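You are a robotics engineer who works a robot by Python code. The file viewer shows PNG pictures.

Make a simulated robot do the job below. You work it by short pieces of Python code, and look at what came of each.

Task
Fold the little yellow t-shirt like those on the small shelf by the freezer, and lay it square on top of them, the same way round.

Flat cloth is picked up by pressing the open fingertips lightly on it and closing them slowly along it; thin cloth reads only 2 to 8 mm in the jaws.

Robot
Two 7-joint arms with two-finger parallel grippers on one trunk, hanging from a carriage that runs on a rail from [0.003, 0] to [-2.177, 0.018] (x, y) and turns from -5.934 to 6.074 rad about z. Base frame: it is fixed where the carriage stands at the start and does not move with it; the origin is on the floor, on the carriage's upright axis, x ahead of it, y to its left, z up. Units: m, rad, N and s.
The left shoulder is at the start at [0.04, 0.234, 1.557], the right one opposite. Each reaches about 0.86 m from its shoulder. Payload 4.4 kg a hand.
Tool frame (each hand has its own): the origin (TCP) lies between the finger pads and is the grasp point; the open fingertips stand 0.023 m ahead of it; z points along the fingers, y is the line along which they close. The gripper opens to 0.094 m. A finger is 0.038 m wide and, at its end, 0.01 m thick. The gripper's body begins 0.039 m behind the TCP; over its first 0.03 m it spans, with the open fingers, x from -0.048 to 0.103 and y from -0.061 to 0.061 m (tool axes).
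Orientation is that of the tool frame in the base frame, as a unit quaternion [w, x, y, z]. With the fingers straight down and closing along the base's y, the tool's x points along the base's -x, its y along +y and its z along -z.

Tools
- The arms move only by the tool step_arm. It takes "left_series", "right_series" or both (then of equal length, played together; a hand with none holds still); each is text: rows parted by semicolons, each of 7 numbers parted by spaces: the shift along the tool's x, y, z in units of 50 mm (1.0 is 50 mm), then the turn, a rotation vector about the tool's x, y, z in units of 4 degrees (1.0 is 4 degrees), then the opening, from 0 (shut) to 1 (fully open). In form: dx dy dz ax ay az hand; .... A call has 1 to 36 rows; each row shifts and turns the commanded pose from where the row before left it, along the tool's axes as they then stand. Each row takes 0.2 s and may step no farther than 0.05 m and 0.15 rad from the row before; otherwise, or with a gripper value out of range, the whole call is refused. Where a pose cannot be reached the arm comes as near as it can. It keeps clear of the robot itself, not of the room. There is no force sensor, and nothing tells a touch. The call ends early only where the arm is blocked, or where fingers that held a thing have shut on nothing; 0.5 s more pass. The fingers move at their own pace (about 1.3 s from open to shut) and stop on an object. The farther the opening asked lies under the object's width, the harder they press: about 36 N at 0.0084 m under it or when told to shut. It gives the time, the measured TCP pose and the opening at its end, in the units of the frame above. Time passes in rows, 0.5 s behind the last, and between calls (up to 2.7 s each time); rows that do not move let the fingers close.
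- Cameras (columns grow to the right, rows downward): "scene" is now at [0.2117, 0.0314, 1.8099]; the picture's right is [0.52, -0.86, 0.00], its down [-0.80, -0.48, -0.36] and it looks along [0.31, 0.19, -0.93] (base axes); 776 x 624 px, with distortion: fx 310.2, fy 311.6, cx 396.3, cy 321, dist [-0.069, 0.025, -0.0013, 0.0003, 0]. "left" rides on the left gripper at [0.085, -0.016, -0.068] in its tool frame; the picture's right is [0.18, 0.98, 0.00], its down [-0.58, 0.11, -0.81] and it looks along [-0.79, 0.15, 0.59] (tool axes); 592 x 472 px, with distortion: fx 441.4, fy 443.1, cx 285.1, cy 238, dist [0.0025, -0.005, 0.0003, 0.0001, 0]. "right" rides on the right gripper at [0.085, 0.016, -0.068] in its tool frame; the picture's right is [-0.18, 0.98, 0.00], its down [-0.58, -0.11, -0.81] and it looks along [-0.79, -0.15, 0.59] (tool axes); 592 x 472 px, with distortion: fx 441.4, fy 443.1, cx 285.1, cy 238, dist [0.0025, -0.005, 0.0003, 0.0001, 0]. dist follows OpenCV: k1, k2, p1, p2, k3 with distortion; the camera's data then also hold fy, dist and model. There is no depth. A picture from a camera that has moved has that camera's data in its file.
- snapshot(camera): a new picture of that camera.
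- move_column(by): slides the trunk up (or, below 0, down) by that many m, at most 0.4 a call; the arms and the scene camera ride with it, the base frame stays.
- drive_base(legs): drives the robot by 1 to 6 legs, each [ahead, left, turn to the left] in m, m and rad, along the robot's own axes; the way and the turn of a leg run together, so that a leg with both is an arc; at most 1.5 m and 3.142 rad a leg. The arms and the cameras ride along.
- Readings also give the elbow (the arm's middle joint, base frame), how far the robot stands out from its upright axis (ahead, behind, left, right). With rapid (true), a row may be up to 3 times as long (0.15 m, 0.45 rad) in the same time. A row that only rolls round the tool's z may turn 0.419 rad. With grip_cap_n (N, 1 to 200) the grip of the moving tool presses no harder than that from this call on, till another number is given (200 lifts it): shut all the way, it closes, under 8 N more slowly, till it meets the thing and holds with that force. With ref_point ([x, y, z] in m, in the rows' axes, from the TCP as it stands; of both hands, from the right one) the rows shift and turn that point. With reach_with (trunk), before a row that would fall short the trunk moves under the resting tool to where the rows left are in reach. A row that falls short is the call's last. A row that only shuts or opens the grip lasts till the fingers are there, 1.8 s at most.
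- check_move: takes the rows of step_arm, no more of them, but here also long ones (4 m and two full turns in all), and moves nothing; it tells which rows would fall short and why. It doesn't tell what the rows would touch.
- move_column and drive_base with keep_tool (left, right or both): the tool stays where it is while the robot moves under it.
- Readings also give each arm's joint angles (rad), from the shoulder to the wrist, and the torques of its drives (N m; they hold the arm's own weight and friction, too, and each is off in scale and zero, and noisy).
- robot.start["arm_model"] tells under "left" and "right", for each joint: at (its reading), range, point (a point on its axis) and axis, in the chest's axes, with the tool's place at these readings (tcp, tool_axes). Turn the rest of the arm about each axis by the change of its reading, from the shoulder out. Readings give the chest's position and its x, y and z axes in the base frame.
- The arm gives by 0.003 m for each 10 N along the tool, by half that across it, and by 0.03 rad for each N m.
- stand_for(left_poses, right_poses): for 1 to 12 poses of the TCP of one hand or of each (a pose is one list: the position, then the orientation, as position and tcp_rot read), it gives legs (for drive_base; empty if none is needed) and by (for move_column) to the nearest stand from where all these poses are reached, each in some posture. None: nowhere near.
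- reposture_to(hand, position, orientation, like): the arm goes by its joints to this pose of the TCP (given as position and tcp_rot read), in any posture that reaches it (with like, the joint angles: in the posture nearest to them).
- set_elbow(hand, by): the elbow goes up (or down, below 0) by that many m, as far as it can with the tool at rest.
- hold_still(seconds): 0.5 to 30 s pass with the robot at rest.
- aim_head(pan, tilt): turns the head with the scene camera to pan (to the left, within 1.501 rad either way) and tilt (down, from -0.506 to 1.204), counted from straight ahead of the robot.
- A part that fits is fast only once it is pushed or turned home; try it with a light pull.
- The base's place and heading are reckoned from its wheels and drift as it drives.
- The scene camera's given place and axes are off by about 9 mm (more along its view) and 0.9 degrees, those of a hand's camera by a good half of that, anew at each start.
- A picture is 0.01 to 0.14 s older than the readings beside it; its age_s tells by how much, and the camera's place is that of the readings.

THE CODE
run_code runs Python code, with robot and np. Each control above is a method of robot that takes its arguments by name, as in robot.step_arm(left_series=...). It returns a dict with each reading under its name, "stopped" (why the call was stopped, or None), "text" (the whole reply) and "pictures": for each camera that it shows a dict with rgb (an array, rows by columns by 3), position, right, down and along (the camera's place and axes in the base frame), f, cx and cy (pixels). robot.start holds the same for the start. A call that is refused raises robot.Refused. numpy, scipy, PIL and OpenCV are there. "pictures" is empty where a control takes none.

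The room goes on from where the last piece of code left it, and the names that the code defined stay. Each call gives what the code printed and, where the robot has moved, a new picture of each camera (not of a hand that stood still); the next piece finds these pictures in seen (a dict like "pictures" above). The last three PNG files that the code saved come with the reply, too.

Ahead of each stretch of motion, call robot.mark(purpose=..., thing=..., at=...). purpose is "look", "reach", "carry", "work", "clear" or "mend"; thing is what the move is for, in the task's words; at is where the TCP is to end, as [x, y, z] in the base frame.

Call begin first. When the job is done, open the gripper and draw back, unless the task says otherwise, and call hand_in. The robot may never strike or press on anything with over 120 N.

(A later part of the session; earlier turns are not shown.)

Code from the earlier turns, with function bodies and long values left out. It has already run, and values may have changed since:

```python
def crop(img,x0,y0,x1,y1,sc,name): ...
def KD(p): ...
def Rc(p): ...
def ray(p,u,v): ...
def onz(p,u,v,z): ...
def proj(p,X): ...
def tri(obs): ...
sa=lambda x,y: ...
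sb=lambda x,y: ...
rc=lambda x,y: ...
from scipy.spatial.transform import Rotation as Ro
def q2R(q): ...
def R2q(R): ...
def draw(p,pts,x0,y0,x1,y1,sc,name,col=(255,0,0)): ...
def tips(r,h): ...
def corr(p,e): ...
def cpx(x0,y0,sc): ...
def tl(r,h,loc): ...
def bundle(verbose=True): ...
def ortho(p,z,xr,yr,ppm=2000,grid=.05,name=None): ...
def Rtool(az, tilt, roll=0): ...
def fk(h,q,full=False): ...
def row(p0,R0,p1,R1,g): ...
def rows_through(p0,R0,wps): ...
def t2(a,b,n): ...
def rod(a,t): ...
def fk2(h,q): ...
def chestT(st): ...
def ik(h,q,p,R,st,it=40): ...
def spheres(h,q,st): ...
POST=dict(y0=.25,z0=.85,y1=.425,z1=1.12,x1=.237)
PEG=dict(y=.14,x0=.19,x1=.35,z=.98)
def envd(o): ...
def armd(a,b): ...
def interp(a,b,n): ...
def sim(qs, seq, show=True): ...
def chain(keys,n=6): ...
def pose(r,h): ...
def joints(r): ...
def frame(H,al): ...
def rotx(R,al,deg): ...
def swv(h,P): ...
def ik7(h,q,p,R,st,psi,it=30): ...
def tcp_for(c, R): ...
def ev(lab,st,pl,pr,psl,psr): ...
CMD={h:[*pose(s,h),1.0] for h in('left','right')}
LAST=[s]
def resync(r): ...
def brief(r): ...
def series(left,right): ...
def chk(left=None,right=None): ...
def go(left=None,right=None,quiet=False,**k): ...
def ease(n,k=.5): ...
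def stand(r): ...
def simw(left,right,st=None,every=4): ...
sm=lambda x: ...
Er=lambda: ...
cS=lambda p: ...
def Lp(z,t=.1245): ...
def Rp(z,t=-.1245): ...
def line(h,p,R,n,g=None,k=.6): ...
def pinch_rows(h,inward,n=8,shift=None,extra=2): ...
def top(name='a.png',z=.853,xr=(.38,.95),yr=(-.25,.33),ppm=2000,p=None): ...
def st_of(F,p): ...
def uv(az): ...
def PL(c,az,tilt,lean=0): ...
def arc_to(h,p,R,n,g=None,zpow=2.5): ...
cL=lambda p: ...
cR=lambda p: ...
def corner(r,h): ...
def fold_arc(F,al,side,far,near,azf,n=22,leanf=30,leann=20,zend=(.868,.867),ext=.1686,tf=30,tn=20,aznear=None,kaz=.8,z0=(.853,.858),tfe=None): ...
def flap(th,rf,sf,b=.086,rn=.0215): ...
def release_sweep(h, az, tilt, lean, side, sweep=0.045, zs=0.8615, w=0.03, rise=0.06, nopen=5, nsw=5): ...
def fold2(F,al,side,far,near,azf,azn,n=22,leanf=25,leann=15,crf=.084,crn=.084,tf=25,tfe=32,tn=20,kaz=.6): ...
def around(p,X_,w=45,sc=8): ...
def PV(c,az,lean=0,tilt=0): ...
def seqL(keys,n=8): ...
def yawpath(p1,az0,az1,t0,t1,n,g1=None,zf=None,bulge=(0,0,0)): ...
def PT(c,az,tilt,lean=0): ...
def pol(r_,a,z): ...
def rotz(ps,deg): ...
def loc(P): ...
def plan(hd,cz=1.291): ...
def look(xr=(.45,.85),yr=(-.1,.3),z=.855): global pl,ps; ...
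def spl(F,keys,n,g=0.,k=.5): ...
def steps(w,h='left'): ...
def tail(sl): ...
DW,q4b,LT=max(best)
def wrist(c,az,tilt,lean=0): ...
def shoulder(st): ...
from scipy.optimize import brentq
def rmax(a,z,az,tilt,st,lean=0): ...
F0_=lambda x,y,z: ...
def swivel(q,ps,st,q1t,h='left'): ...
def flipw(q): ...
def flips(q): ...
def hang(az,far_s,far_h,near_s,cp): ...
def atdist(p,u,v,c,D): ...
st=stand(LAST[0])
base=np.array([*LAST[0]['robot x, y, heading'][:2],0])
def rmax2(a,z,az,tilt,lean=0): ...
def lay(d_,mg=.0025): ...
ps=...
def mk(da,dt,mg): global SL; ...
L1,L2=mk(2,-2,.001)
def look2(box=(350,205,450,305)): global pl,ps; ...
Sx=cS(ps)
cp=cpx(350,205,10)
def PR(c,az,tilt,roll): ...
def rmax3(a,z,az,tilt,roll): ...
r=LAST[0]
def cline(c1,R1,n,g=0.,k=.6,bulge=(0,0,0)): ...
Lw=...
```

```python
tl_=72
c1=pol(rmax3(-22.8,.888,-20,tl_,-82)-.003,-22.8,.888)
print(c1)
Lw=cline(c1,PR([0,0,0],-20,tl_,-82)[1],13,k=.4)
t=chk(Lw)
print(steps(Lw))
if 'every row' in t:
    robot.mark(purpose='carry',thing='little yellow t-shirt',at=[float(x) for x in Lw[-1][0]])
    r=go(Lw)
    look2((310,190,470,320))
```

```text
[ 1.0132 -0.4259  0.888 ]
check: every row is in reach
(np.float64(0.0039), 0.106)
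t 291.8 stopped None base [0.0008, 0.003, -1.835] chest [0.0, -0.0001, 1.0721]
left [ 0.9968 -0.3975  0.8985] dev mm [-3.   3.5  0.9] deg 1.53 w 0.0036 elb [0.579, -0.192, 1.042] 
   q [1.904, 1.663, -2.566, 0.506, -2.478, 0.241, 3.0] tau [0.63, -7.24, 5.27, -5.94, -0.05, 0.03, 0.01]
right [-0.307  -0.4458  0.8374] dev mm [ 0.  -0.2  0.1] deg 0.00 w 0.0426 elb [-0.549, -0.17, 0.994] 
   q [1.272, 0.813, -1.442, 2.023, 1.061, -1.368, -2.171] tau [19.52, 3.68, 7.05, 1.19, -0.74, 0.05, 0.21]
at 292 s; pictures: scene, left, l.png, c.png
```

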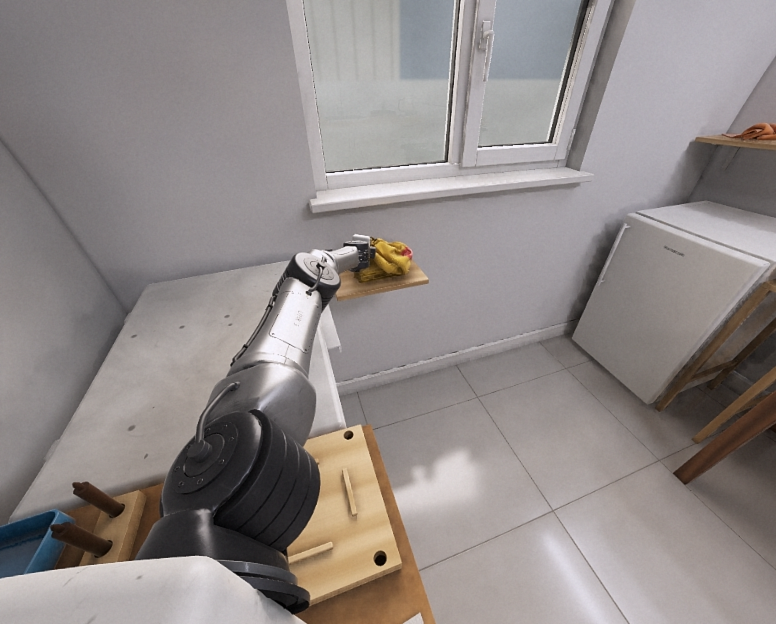

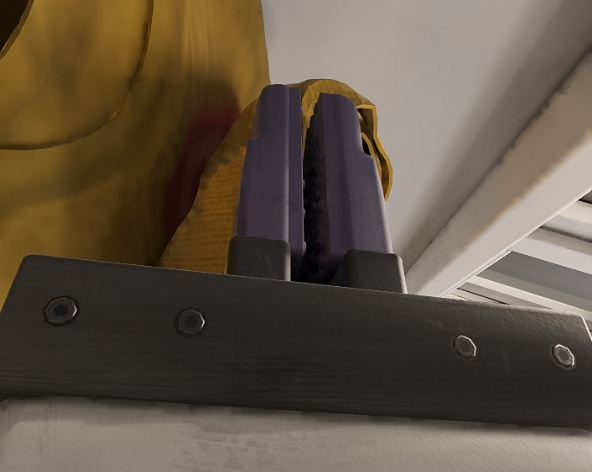

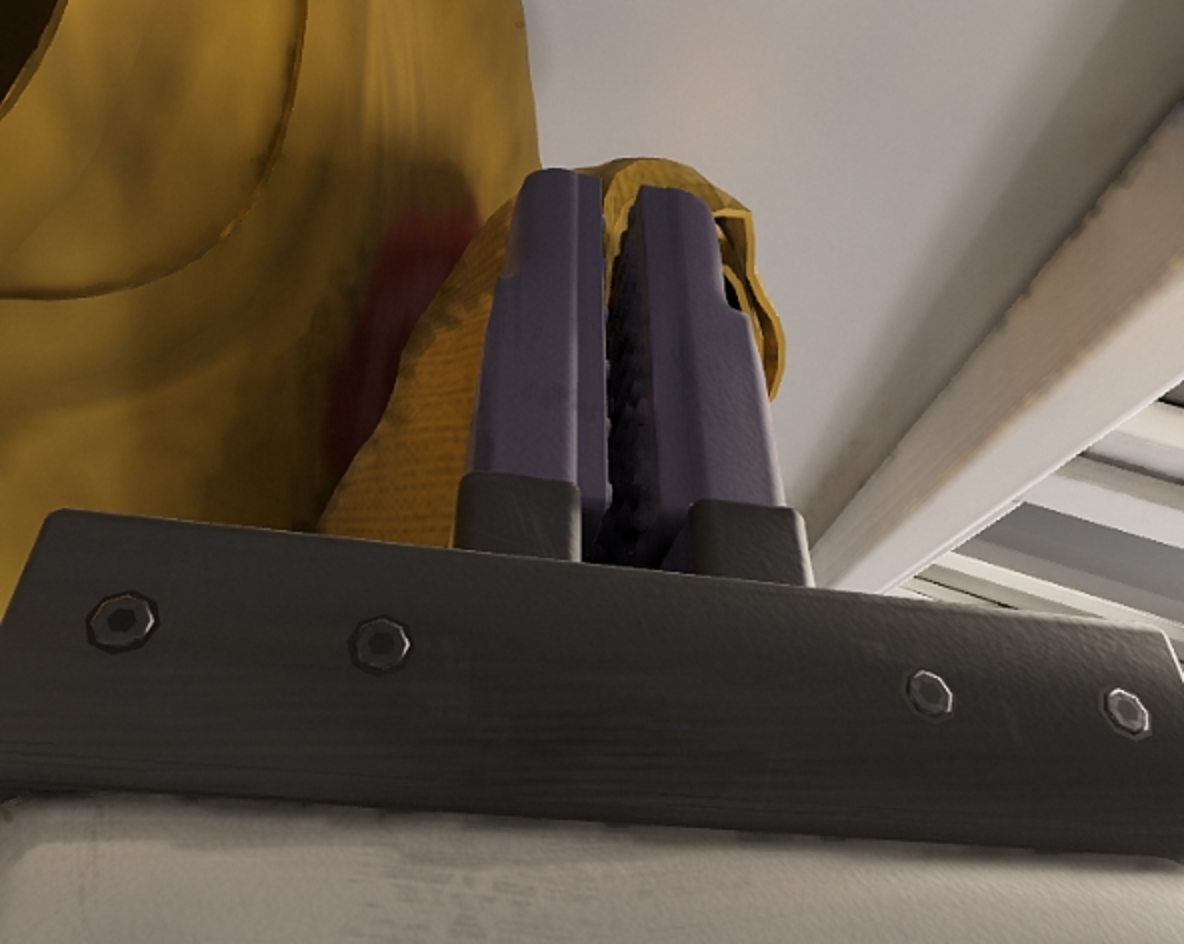

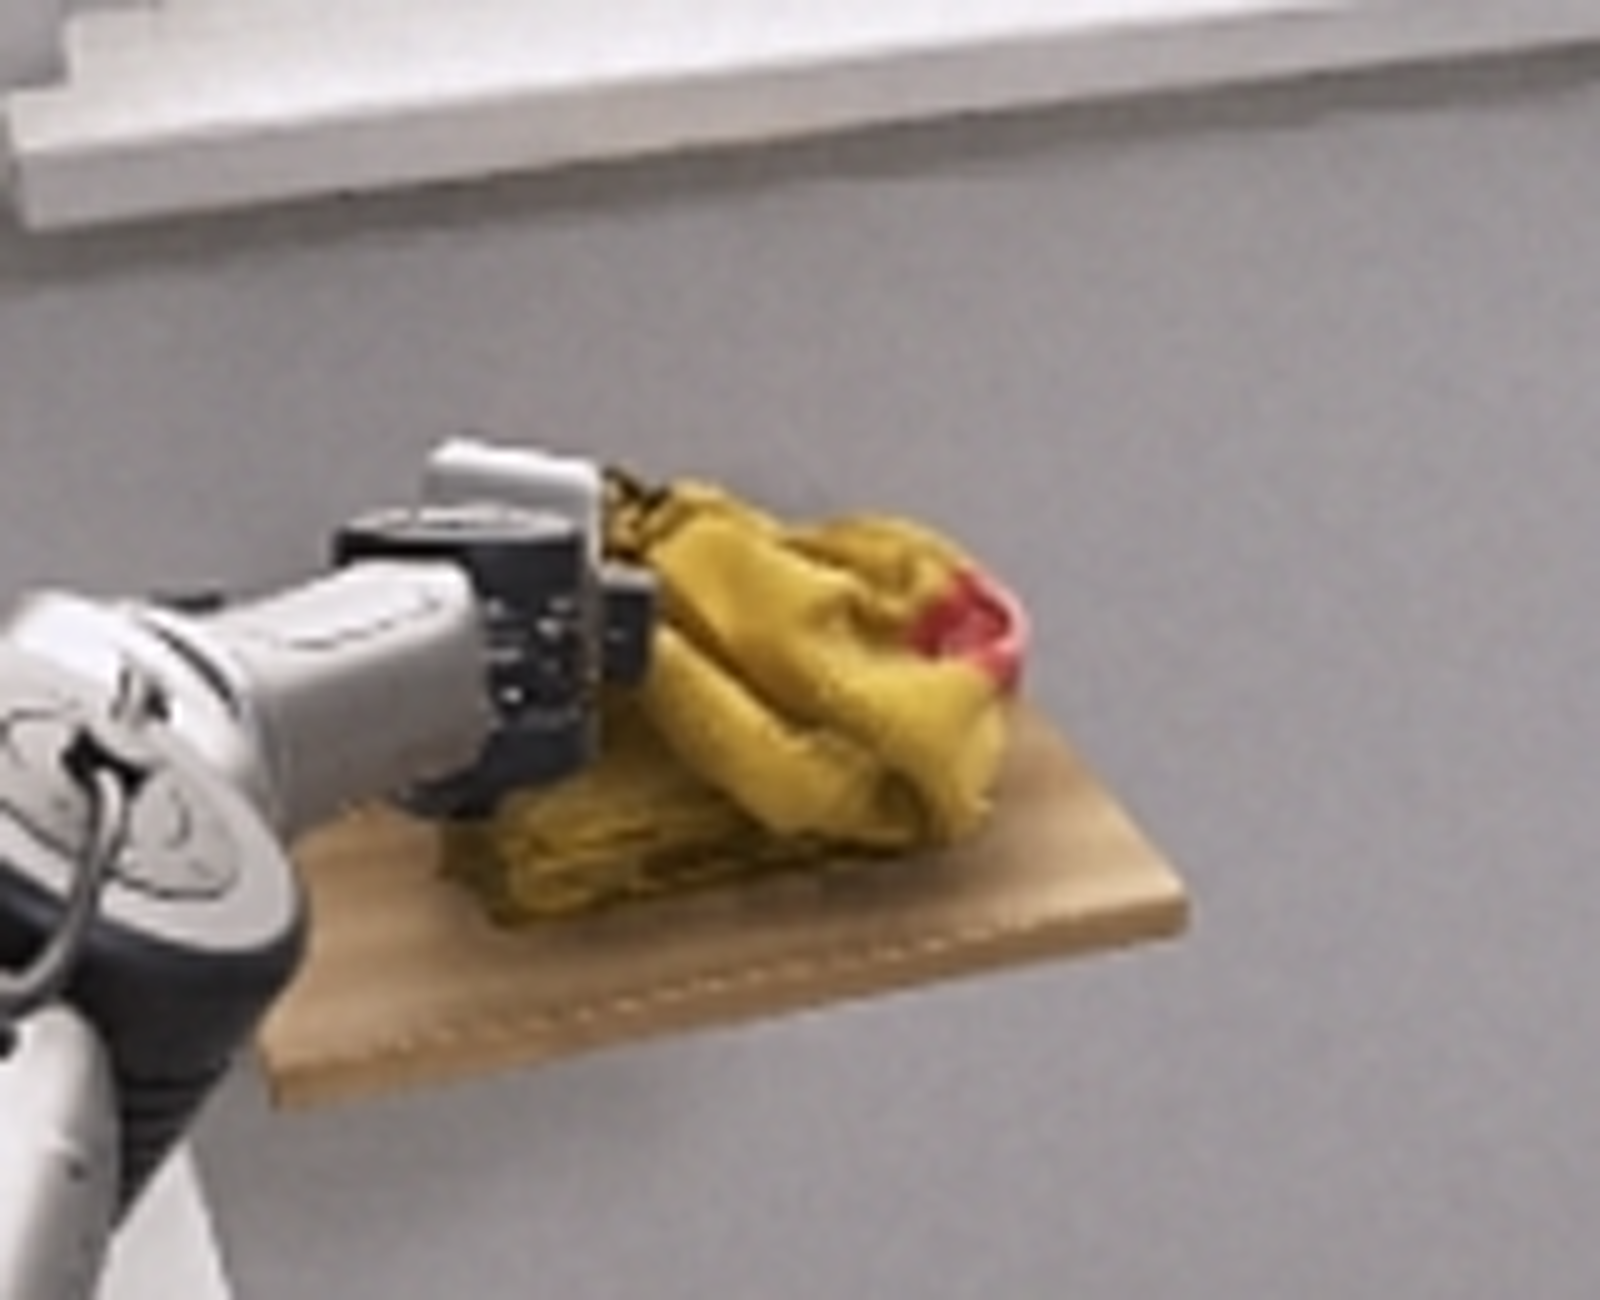

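```python
print(LT,DW,base,st if not isinstance(st,dict) else list(st.keys()))
print(shoulder(st))
for j in robot.start['arm_model']['left']['joints'] if 'joints' in robot.start['arm_model']['left'] else [robot.start['arm_model']['left']]: print(j)
print(LAST[0]['text'])
```

```text
0.16199999985184121 0.7027338242974812 [0.0007 0.0029 0.    ] (np.float64(-105.13775540650606), 1.0849)
[ 0.2158 -0.0998  1.0849]
{'at': [0.49009, 0.38572, -0.27943, 1.51721, 0.49288, -1.89333, 0.25115], 'range': [[-1.15192, 2.96706], [-0.40143, 2.56563], [-2.56563, 2.56563], [0.03491, 2.51327], [-2.86234, 2.86234], [-2.00713, 2.00713], [-3.00197, 3.00197]], 'point': [[0.04, 0.1614, 0.0], [0.04, 0.2344, 0.0], [0.089, 0.2766, -0.0918], [0.2314, 0.3673, -0.2948], [0.3392, 0.355, -0.2879], [0.5426, 0.303, -0.2178], [0.5426, 0.303, -0.2728]], 'axis': [[0.0, -1.0, 0.0], [0.8823, 0.0, 0.4708], [-0.4362, -0.3763, 0.8174], [-0.073, -0.8906, -0.4489], [-0.9189, 0.235, -0.3167], [-0.2477, -0.9688, -0.0002], [0.0002, -0.0003, 1.0]], 'slides': [False, False, False, False, False, False, False], 'tcp': [0.5426, 0.303, -0.3798], 'tool_axes': [[-1.0, -0.0009, 0.0002], [-0.0009, 1.0, 0.0003], [-0.0002, 0.0003, -1.0]]}
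time_s: 291.8
left_position: [0.9968, -0.3975, 0.8985]
left_tcp_rot: [0.446, 0.7, 0.42, 0.367]
left_gripper_width: 0.0036
left_joint angles: [1.904, 1.663, -2.566, 0.506, -2.478, 0.241, 3.0]
left_joint torques: [0.63, -7.24, 5.27, -5.94, -0.05, 0.03, 0.01]
left_elbow: [0.579, -0.192, 1.042]
right_position: [-0.307, -0.4458, 0.8374]
right_tcp_rot: [-0.124, -0.691, 0.701, -0.125]
right_gripper_width: 0.0426
right_joint angles: [1.272, 0.813, -1.442, 2.023, 1.061, -1.368, -2.171]
right_joint torques: [19.52, 3.68, 7.05, 1.19, -0.74, 0.05, 0.21]
right_elbow: [-0.549, -0.17, 0.994]
left joints allow a turn about the tool's z of: [6.283, -0.873]
trunk travel left (down, up): [-0.209, 0.561]
robot x, y, heading: [0.0008, 0.003, -1.835]
stands out: [0.59, 0.09, 1.09, 0.56]
chest position: [0.0, -0.0001, 1.0721]
chest axes: [[-0.2639, -0.9645, 0.0], [0.9645, -0.2639, 0.0001], [0.0, 0.0, 1.0]]
head pan, tilt: [1.492, 0.698]
at 292 s; pictures: none, as the robot has not moved
```

```python
from scipy.interpolate import PchipInterpolator as Pc
def spr(keys,n,g=0.,k=.4,wr=.25):
    # keys: (x,y,z,az,tilt,roll) of finger corner; first key = present
    K=np.array(keys,float);Rs=[Rtool(a,t,180+ro) for a,t,ro in K[:,3:]]
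    d=[max(np.linalg.norm(K[i+1,:3]-K[i,:3]),wr*Ro.from_matrix(Rs[i].T@Rs[i+1]).magnitude()) for i in range(len(K)-1)]
    s=np.r_[0,np.cumsum(d)];s/=s[-1];F=Pc(s,K)
    return [(*PR(F(f)[:3],*F(f)[3:]),g) for f in ease(n,k)]
k0=(1.0132,-0.4259,.888,-20,72,-82)
keys=[k0,(1.012,-.36,.925,-17,70,-68),(1.0,-.25,.965,-10,64,-55),(.96,-.12,.965,2,56,-45),(.89,.02,.93,16,48,-40),(.80,.15,.885,28,42,-35)]
Lw=spr(keys,26)
print(steps(Lw));chk(Lw);q=simw(Lw,None,every=3)
```

```text
(np.float64(0.03), 0.061)
check: every row is in reach
0       err 0.000 0.000 arms 0.345 L lid 0.088 R table 0.032 elb [ 0.58 -0.18  1.04] [-0.55 -0.17  0.99] [ 1.9  1.7 -2.4  0.5 -2.6  0.3  2.9] [ 1.3  0.8 -1.4  2.   1.1 -1.4 -2.2]
3       err 0.000 0.000 arms 0.345 L lid 0.095 R table 0.032 elb [ 0.59 -0.11  1.06] [-0.55 -0.17  0.99] [ 1.6  1.9 -1.9  0.8 -2.6  0.4  2.5] [ 1.3  0.8 -1.4  2.   1.1 -1.4 -2.2]
6       err 0.000 0.000 arms 0.345 L lid 0.098 R table 0.032 elb [ 0.59 -0.05  1.09] [-0.55 -0.17  0.99] [ 1.4  2.1 -1.7  1.  -2.4  0.5  2.2] [ 1.3  0.8 -1.4  2.   1.1 -1.4 -2.2]
9       err 0.000 0.000 arms 0.345 L table 0.110 R table 0.032 elb [0.57 0.01 1.13] [-0.55 -0.17  0.99] [ 1.3  2.2 -1.7  1.1 -2.3  0.6  2.1] [ 1.3  0.8 -1.4  2.   1.1 -1.4 -2.2]
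12      err 0.000 0.000 arms 0.345 L table 0.110 R table 0.032 elb [0.55 0.06 1.15] [-0.55 -0.17  0.99] [ 1.2  2.4 -1.7  1.3 -2.2  0.7  2.1] [ 1.3  0.8 -1.4  2.   1.1 -1.4 -2.2]
15      err 0.000 0.000 arms 0.345 L table 0.110 R table 0.032 elb [0.52 0.1  1.17] [-0.55 -0.17  0.99] [ 1.2  2.5 -1.8  1.4 -2.1  0.8  2.1] [ 1.3  0.8 -1.4  2.   1.1 -1.4 -2.2]
18      err 0.000 0.000 arms 0.345 L lid 0.100 R table 0.032 elb [0.5  0.06 1.26] [-0.55 -0.17  0.99] [ 0.8  2.5 -2.1  1.5 -2.   0.4  2.4] [ 1.3  0.8 -1.4  2.   1.1 -1.4 -2.2]
21      err 0.000 0.000 arms 0.345 L lid 0.085 R table 0.032 elb [0.49 0.05 1.28] [-0.55 -0.17  0.99] [ 0.7  2.5 -2.3  1.6 -2.   0.3  2.6] [ 1.3  0.8 -1.4  2.   1.1 -1.4 -2.2]
24      err 0.000 0.000 arms 0.345 L lid 0.071 R table 0.032 elb [0.49 0.05 1.28] [-0.55 -0.17  0.99] [ 0.7  2.5 -2.4  1.6 -2.3  0.2  2.8] [ 1.3  0.8 -1.4  2.   1.1 -1.4 -2.2]
25      err 0.000 0.000 arms 0.345 L lid 0.067 R table 0.032 elb [0.49 0.05 1.28] [-0.55 -0.17  0.99] [ 0.7  2.5 -2.4  1.6 -2.3  0.2  2.9] [ 1.3  0.8 -1.4  2.   1.1 -1.4 -2.2]
worst [0.0002 0.    ] [0.3447 0.0667 0.0316]
at 292 s; pictures: scene
```

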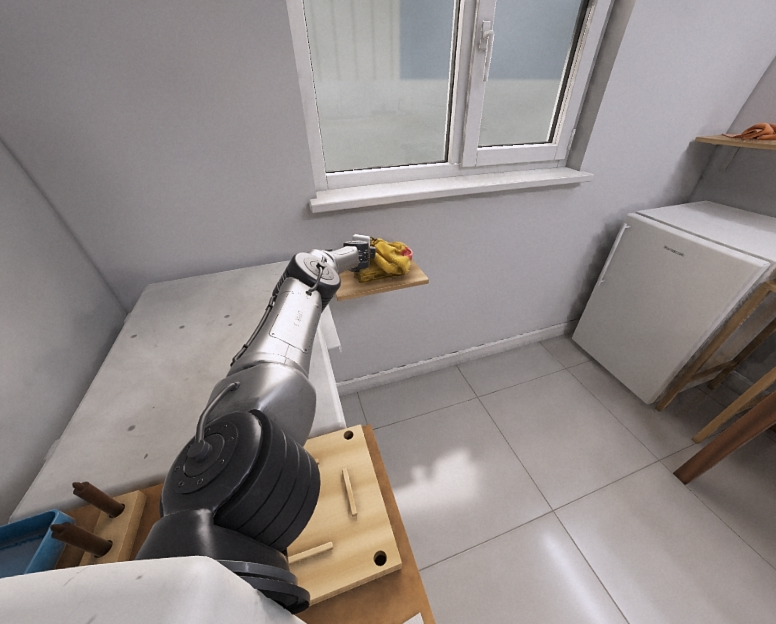

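```python
Lw=spr(keys,30)
robot.mark(purpose='mend',thing='little yellow t-shirt',at=[float(x) for x in Lw[-1][0]])
r=go(Lw)
look2((150,230,390,400))
```

```text
t 298.3 stopped None base [0.0007, 0.0029, -1.835] chest [-0.0001, 0.0002, 1.0717]
left [0.7855 0.1598 0.925 ] dev mm [-6.   2.  12.5] deg 1.55 w 0.0034 elb [0.486, 0.039, 1.291] 
   q [0.677, 2.555, -2.423, 1.655, -2.178, 0.169, 2.787] tau [-19.74, 10.09, -0.03, -7.55, -0.04, 0.47, 0.0]
right [-0.3073 -0.4453  0.837 ] dev mm [-0.3  0.3 -0.3] deg 0.00 w 0.0426 elb [-0.549, -0.17, 0.993] 
   q [1.272, 0.813, -1.442, 2.023, 1.061, -1.37, -2.171] tau [20.19, 4.01, 7.17, 1.92, -0.71, 0.02, 0.23]
at 299 s; pictures: scene, left, l.png
```

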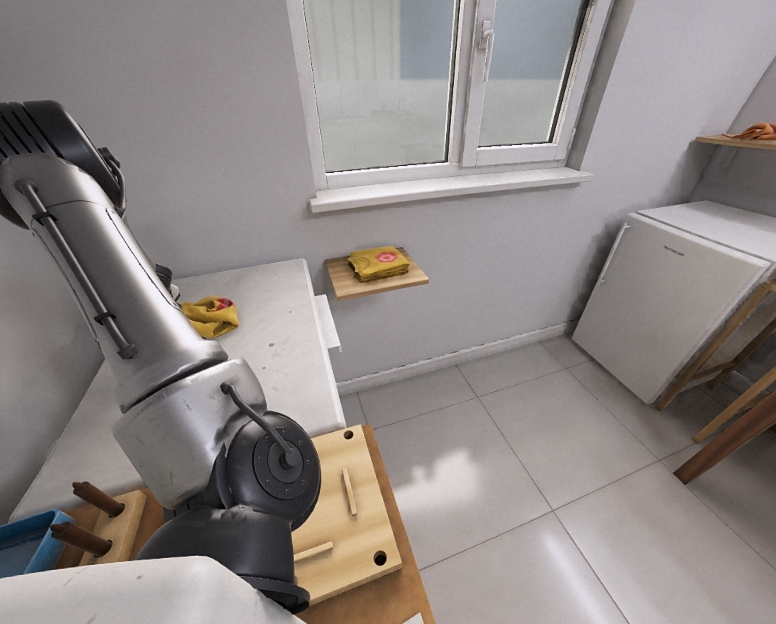

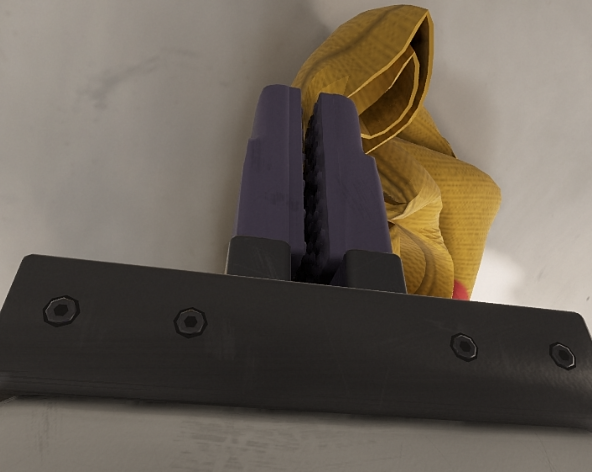

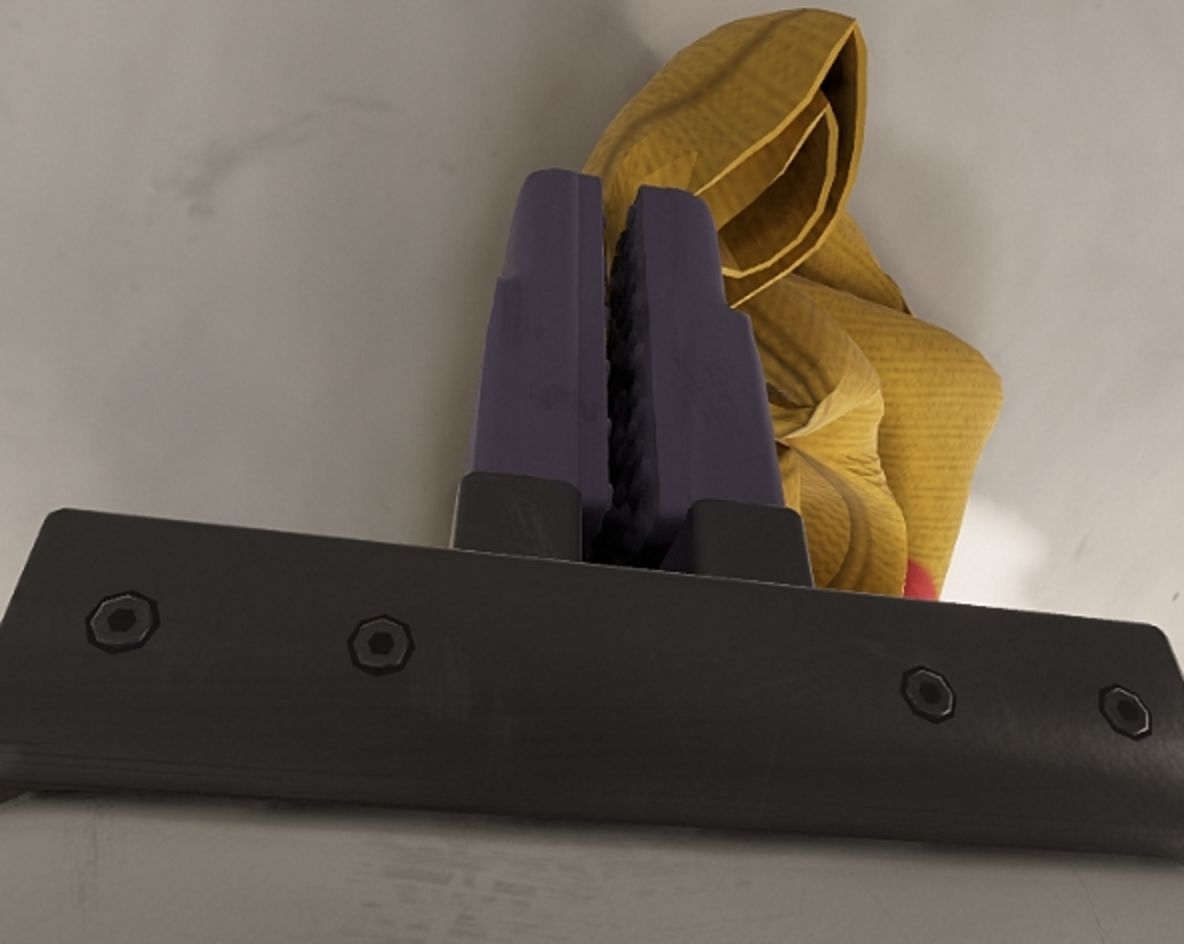

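```python
crop(ps['rgb'],160,275,260,350,12,'c.png')
ortho(cS(ps),.86,(.65,1.05),(-.15,.25),2400,grid=.05,name='o.png')
print(r['text']);print(corner(r,'left'))
```

```text
time_s: 298.3
left_position: [0.7855, 0.1598, 0.925]
left_tcp_rot: [0.01, 0.798, 0.49, 0.352]
left_gripper_width: 0.0034
left_joint angles: [0.677, 2.555, -2.423, 1.655, -2.178, 0.169, 2.787]
left_joint torques: [-19.74, 10.09, -0.03, -7.55, -0.04, 0.47, 0.0]
left_elbow: [0.486, 0.039, 1.291]
right_position: [-0.3073, -0.4453, 0.837]
right_tcp_rot: [-0.124, -0.691, 0.701, -0.125]
right_gripper_width: 0.0426
right_joint angles: [1.272, 0.813, -1.442, 2.023, 1.061, -1.37, -2.171]
right_joint torques: [20.19, 4.01, 7.17, 1.92, -0.71, 0.02, 0.23]
right_elbow: [-0.549, -0.17, 0.993]
left joints allow a turn about the tool's z of: [6.283, -0.175]
trunk travel left (down, up): [-0.209, 0.561]
robot x, y, heading: [0.0007, 0.0029, -1.835]
stands out: [0.59, 0.42, 0.74, 0.56]
chest position: [-0.0001, 0.0002, 1.0717]
chest axes: [[-0.264, -0.9645, -0.0002], [0.9645, -0.264, -0.0001], [0.0001, -0.0002, 1.0]]
head pan, tilt: [1.492, 0.698]
[0.7935 0.1524 0.8972]
at 299 s; pictures: c.png, o.png
```

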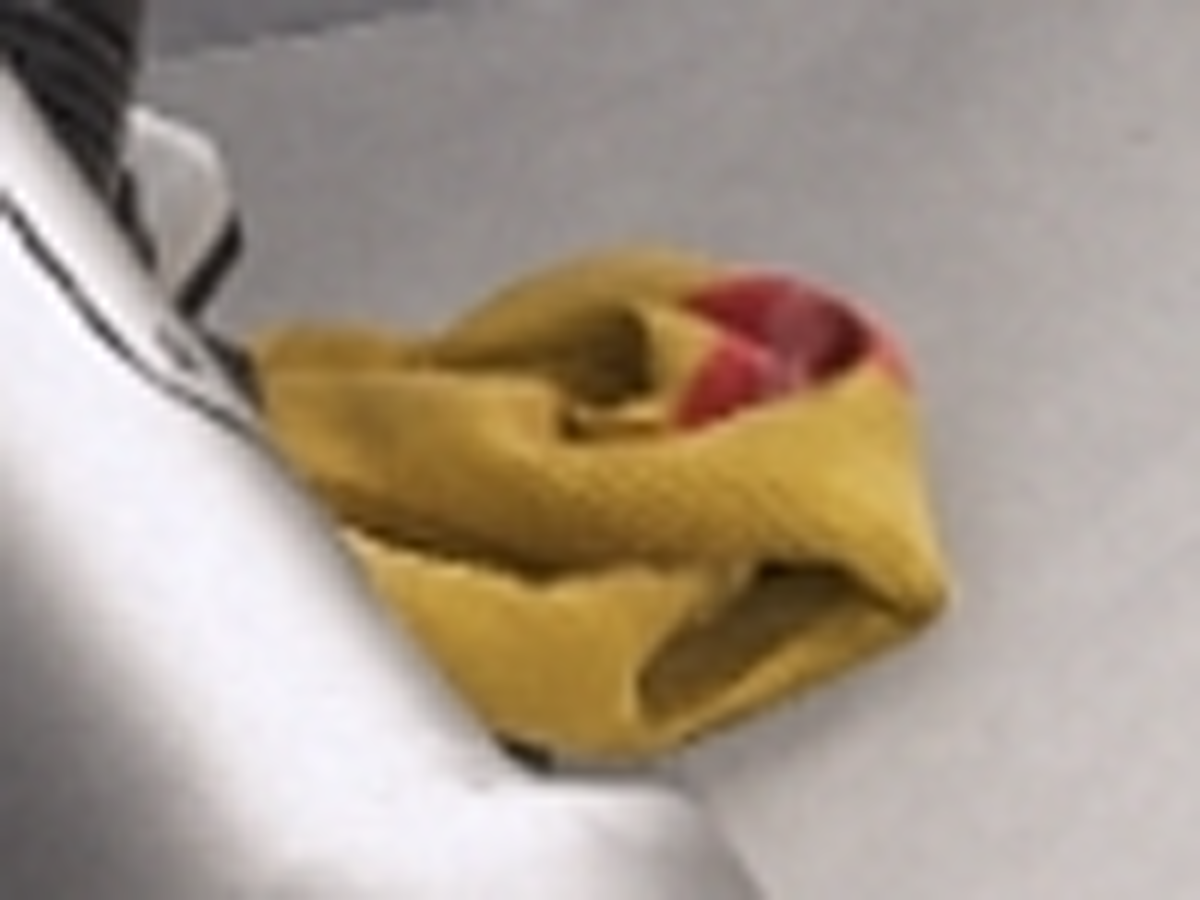

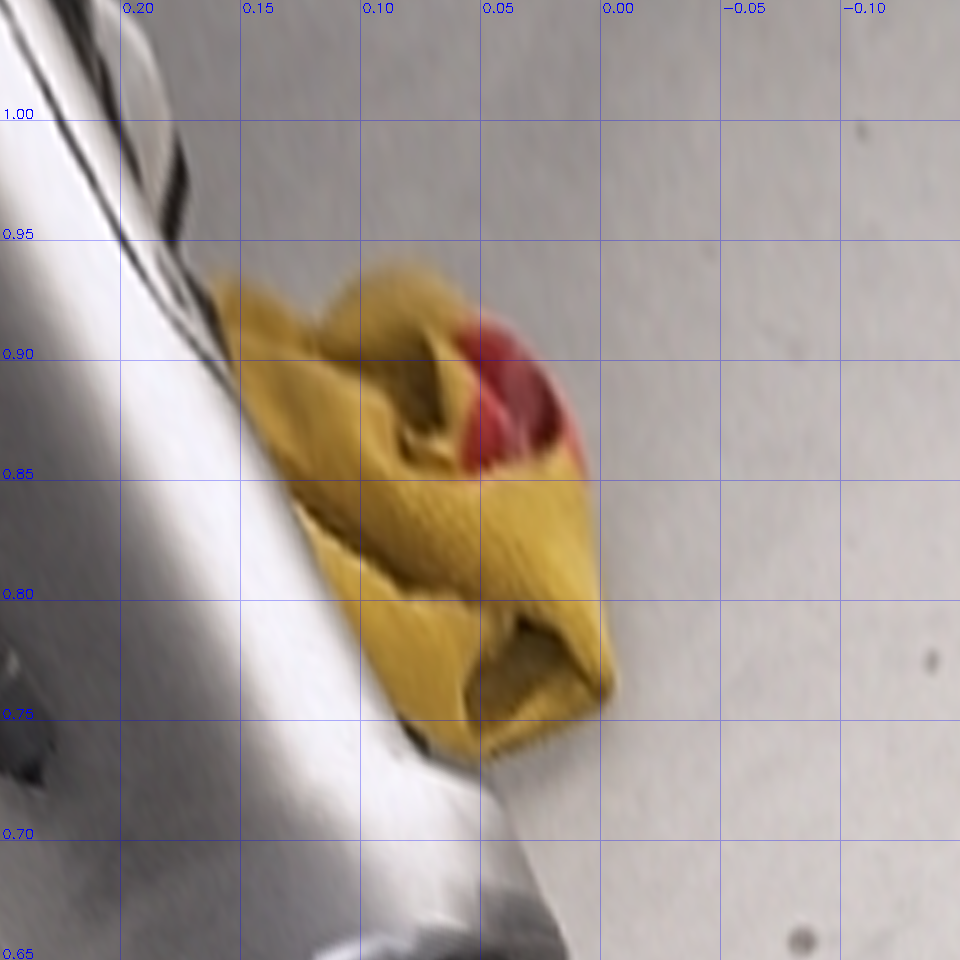

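```python
resync(r)
print(POST,PEG)
p_,R_=pose(r,'left')
for cz in (1.25,1.32):
  seq=[('z%.2f'%z,(-105,z),(p_,R_),None) for z in np.linspace(1.08,cz,4)]+[('h%d'%h,(h,cz),(p_,R_),None) for h in range(-100,11,10)]
  q,o=sim(joints(r),seq);print()
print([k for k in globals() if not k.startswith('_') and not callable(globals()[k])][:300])
```

```text
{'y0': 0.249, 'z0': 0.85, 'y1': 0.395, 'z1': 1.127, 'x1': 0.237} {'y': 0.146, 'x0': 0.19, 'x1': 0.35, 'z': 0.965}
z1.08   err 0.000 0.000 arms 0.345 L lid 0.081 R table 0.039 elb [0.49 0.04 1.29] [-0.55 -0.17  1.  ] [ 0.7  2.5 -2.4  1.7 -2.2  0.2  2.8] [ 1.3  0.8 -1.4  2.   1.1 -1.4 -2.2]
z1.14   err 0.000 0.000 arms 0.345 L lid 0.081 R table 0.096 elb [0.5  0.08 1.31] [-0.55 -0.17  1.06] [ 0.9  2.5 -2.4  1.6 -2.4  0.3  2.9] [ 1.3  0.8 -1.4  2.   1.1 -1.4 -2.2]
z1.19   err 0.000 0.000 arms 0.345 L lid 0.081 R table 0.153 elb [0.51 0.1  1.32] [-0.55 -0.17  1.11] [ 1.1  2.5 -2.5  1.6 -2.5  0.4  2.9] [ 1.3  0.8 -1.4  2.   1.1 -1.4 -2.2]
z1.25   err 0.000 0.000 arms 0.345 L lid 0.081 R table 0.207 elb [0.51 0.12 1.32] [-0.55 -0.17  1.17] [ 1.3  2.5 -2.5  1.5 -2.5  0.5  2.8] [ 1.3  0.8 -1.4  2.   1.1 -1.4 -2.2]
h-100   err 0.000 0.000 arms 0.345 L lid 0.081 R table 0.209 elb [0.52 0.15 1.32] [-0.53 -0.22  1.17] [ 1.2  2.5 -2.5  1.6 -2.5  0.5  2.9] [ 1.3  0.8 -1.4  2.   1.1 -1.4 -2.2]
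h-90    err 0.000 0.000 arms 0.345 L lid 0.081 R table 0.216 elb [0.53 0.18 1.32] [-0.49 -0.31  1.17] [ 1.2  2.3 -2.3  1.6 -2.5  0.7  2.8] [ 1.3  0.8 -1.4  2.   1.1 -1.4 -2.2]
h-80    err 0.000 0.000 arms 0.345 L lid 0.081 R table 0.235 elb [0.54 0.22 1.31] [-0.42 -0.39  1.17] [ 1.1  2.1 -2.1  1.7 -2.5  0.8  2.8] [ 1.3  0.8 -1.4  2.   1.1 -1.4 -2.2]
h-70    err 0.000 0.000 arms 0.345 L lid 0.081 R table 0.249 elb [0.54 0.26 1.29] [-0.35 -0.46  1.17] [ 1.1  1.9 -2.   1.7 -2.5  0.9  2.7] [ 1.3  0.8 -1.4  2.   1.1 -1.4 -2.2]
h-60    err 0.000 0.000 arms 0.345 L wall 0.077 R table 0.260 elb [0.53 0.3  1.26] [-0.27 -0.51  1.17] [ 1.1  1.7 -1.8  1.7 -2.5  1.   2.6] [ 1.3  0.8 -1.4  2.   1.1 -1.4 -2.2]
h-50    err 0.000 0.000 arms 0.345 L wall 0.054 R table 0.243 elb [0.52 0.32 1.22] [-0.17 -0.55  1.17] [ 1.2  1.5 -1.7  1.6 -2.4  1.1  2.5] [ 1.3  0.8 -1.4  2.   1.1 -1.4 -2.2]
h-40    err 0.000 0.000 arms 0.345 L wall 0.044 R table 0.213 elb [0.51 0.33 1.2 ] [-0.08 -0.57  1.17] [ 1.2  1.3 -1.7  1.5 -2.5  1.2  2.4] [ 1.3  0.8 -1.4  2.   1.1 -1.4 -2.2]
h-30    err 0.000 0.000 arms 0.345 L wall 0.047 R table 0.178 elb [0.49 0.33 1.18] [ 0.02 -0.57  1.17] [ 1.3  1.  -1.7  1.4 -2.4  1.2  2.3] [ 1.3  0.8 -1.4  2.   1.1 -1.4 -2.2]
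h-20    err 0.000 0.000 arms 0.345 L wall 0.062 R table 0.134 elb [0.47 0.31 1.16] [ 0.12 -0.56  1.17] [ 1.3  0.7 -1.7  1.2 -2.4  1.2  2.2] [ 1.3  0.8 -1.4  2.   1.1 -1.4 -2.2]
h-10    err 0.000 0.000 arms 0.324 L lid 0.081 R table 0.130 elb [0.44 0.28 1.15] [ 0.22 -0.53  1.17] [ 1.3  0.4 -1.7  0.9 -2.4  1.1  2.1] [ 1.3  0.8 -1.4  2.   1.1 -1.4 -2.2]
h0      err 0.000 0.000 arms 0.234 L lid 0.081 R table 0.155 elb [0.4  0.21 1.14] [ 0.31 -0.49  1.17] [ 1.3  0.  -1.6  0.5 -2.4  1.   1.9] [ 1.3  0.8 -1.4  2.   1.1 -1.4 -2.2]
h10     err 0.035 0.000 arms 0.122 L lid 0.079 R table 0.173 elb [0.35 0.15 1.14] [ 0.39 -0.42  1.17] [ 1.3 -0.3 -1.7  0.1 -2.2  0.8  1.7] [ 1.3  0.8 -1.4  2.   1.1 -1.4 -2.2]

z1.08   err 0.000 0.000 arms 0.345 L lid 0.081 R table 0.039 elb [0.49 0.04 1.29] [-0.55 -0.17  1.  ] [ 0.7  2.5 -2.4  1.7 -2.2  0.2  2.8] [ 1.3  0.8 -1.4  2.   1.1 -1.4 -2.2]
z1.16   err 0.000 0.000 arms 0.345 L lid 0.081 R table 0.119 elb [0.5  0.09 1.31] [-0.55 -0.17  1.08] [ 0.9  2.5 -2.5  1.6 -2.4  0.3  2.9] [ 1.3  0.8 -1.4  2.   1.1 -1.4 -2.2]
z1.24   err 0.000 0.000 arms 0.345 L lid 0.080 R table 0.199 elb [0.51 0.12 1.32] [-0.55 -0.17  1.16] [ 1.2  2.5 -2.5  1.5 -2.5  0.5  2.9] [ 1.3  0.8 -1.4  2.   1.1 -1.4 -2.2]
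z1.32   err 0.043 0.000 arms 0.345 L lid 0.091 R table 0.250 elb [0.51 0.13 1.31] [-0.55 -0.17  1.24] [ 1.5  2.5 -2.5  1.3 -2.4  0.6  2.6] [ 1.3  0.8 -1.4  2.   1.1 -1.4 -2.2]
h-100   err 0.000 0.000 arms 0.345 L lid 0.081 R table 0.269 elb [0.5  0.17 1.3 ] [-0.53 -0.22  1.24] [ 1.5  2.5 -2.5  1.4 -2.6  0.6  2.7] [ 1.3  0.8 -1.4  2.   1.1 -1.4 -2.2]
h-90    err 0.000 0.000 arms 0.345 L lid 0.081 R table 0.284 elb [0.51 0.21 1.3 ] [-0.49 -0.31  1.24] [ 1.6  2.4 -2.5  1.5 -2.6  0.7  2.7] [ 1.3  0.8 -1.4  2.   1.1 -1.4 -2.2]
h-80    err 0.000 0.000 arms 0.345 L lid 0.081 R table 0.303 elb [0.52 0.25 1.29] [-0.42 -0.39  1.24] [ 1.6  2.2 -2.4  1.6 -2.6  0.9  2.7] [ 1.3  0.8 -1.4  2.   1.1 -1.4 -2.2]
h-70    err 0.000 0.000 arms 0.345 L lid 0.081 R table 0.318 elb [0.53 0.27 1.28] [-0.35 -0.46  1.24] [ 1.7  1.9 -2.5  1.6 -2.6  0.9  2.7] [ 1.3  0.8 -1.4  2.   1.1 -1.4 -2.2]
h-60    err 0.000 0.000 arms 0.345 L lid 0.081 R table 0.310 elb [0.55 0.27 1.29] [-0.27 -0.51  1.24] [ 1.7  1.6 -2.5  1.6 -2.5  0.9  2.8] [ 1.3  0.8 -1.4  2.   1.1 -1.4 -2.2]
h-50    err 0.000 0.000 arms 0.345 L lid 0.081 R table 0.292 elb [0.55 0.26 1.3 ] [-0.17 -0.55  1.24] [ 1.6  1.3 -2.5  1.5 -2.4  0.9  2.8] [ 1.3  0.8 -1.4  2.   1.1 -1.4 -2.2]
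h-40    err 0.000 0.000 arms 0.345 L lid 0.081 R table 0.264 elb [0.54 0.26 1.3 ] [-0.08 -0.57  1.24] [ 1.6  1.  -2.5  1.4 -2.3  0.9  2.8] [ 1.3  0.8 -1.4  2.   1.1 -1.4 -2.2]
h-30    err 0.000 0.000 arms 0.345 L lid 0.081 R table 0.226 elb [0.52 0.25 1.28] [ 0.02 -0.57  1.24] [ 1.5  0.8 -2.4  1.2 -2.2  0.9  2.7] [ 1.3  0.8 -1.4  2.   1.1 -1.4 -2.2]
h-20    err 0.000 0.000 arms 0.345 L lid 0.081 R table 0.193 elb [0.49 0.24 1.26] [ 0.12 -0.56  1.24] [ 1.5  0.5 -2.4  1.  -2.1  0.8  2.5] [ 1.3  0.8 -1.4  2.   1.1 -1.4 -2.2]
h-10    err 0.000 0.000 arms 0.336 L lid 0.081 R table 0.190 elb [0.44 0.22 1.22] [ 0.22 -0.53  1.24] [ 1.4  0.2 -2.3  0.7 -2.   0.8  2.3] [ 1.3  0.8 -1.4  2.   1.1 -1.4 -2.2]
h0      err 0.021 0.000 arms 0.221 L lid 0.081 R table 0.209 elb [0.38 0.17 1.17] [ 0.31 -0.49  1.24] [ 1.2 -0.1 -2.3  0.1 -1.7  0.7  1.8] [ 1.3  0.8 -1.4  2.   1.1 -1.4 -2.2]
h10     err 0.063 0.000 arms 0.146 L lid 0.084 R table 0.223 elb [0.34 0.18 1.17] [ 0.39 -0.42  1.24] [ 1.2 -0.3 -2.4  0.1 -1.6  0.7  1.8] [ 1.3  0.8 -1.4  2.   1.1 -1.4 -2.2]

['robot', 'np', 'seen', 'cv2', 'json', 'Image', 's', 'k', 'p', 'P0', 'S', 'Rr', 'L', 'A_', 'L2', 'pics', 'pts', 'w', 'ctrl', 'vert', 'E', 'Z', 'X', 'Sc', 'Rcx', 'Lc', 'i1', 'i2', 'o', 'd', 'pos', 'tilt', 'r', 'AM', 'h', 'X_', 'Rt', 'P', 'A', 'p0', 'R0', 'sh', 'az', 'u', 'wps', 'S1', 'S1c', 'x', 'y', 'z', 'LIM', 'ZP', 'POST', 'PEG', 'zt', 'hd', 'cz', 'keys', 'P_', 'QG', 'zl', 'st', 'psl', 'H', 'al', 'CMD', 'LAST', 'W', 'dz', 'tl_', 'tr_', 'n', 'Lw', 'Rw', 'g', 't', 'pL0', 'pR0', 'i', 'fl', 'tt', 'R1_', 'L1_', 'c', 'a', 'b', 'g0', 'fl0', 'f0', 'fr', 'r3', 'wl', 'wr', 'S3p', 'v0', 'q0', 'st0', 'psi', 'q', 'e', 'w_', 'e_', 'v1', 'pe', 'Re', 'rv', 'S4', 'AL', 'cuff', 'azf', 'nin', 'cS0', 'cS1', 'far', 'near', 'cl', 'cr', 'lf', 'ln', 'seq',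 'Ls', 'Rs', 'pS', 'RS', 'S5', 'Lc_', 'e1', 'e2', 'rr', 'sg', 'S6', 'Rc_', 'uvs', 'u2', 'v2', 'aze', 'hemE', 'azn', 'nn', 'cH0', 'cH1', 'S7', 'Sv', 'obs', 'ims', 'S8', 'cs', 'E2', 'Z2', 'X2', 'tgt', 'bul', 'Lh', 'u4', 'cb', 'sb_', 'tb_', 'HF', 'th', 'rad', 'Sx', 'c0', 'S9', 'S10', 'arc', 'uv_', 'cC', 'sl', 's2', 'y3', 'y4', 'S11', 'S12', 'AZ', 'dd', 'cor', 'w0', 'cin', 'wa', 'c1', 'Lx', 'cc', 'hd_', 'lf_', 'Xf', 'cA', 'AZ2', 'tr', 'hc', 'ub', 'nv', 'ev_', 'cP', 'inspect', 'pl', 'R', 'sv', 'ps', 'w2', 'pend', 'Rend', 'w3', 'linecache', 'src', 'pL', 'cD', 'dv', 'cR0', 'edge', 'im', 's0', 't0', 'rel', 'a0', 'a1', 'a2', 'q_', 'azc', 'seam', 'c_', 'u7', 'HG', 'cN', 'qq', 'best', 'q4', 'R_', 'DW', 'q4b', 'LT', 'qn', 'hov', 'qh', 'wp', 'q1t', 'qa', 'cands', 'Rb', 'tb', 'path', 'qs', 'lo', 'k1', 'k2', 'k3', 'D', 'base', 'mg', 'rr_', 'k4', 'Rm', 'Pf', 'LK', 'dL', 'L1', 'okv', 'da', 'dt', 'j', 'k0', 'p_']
at 299 s; pictures: none, as the robot has not moved
```

```python
robot.mark(purpose='mend',thing='little yellow t-shirt',at=[float(x) for x in p_])
r=robot.drive_base(legs=[[0,0,float(np.radians(35))]],keep_tool='left');LAST[0]=r;brief(r)
if not r['stopped']:
    r=robot.move_column(by=.19,keep_tool='left');LAST[0]=r;brief(r)
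resync(r)
print(r['text'])
```

```text
t 304.5 stopped None base [0.0014, -0.002, -1.224] chest [-0.0001, 0.0, 1.0721]
left [0.7854 0.1604 0.9251] dev mm [-0.1  0.6  0.1] deg 0.27 w 0.0034 elb [0.499, 0.182, 1.299] 
   q [0.218, 2.313, -1.323, 1.883, -2.058, 0.607, 2.705] tau [-0.18, 14.46, 4.86, -6.0, -0.13, 0.6, -0.03]
right [ 0.0046 -0.5412  0.8373] dev mm [311.9 -95.9   0.3] deg 35.00 w 0.0426 elb [-0.352, -0.455, 0.994] 
   q [1.272, 0.813, -1.442, 2.023, 1.061, -1.368, -2.171] tau [19.67, 4.35, 7.05, 1.83, -0.79, 0.08, 0.17]
t 307.9 stopped None base [0.0015, -0.002, -1.224] chest [-0.0, -0.0001, 1.2614]
left [0.7854 0.1604 0.9243] dev mm [-0.1  0.6 -0.7] deg 0.27 w 0.0034 elb [0.566, 0.203, 1.332] 
   q [0.49, 1.871, -1.623, 1.698, -2.484, 0.749, 3.012] tau [-0.03, 15.07, 5.55, -2.66, -0.11, 0.74, -0.07]
right [ 0.0045 -0.5413  1.027 ] dev mm [311.8 -96.  190. ] deg 35.00 w 0.0426 elb [-0.352, -0.455, 1.183] 
   q [1.271, 0.813, -1.44, 2.023, 1.061, -1.37, -2.171] tau [19.77, 3.29, 7.17, 1.38, -0.64, -0.01, 0.2]
time_s: 307.9
left_position: [0.7854, 0.1604, 0.9243]
left_tcp_rot: [0.009, 0.798, 0.488, 0.353]
left_gripper_width: 0.0034
left_joint angles: [0.49, 1.871, -1.623, 1.698, -2.484, 0.749, 3.012]
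left_joint torques: [-0.03, 15.07, 5.55, -2.66, -0.11, 0.74, -0.07]
left_elbow: [0.566, 0.203, 1.332]
right_position: [0.0045, -0.5413, 1.027]
right_tcp_rot: [0.08, 0.87, -0.461, 0.157]
right_gripper_width: 0.0426
right_joint angles: [1.271, 0.813, -1.44, 2.023, 1.061, -1.37, -2.171]
right_joint torques: [19.77, 3.29, 7.17, 1.38, -0.64, -0.01, 0.2]
right_elbow: [-0.352, -0.455, 1.183]
trunk travel left (down, up): [-0.399, 0.371]
robot x, y, heading: [0.0015, -0.002, -1.224]
stands out: [0.59, 0.09, 0.82, 0.56]
chest position: [-0.0, -0.0001, 1.2614]
chest axes: [[0.3381, -0.9411, 0.0001], [0.9411, 0.3381, 0.0], [0.0, 0.0, 1.0]]
head pan, tilt: [1.492, 0.698]
at 308 s; pictures: scene, right
```

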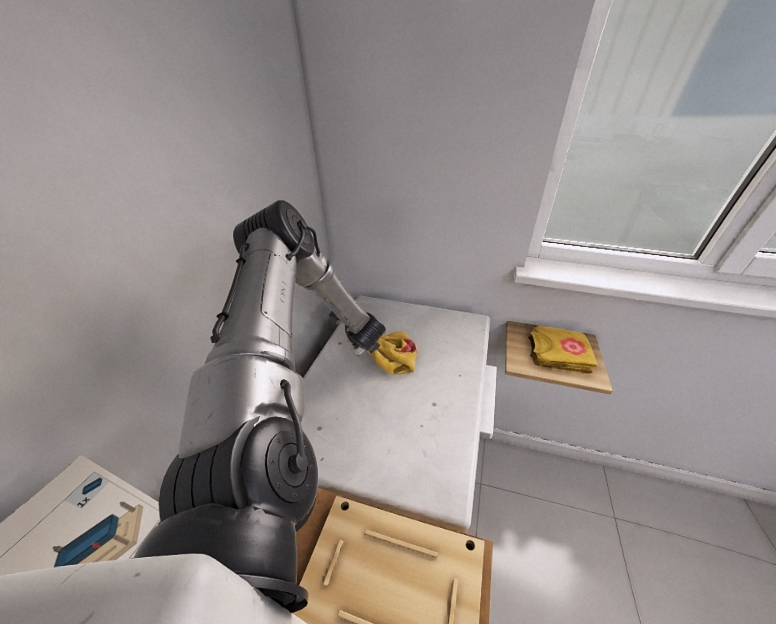

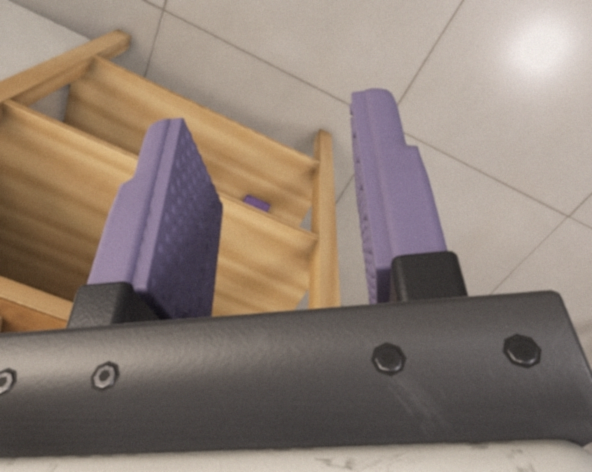

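```python
look2((350,305,450,395))
ortho(cS(ps),.865,(.65,1.0),(-.1,.25),2400,grid=.05,name='o.png')
crop(ps['rgb'],510,305,620,395,10,'s.png')
```

```text
at 308 s; pictures: c.png, o.png, s.png
```

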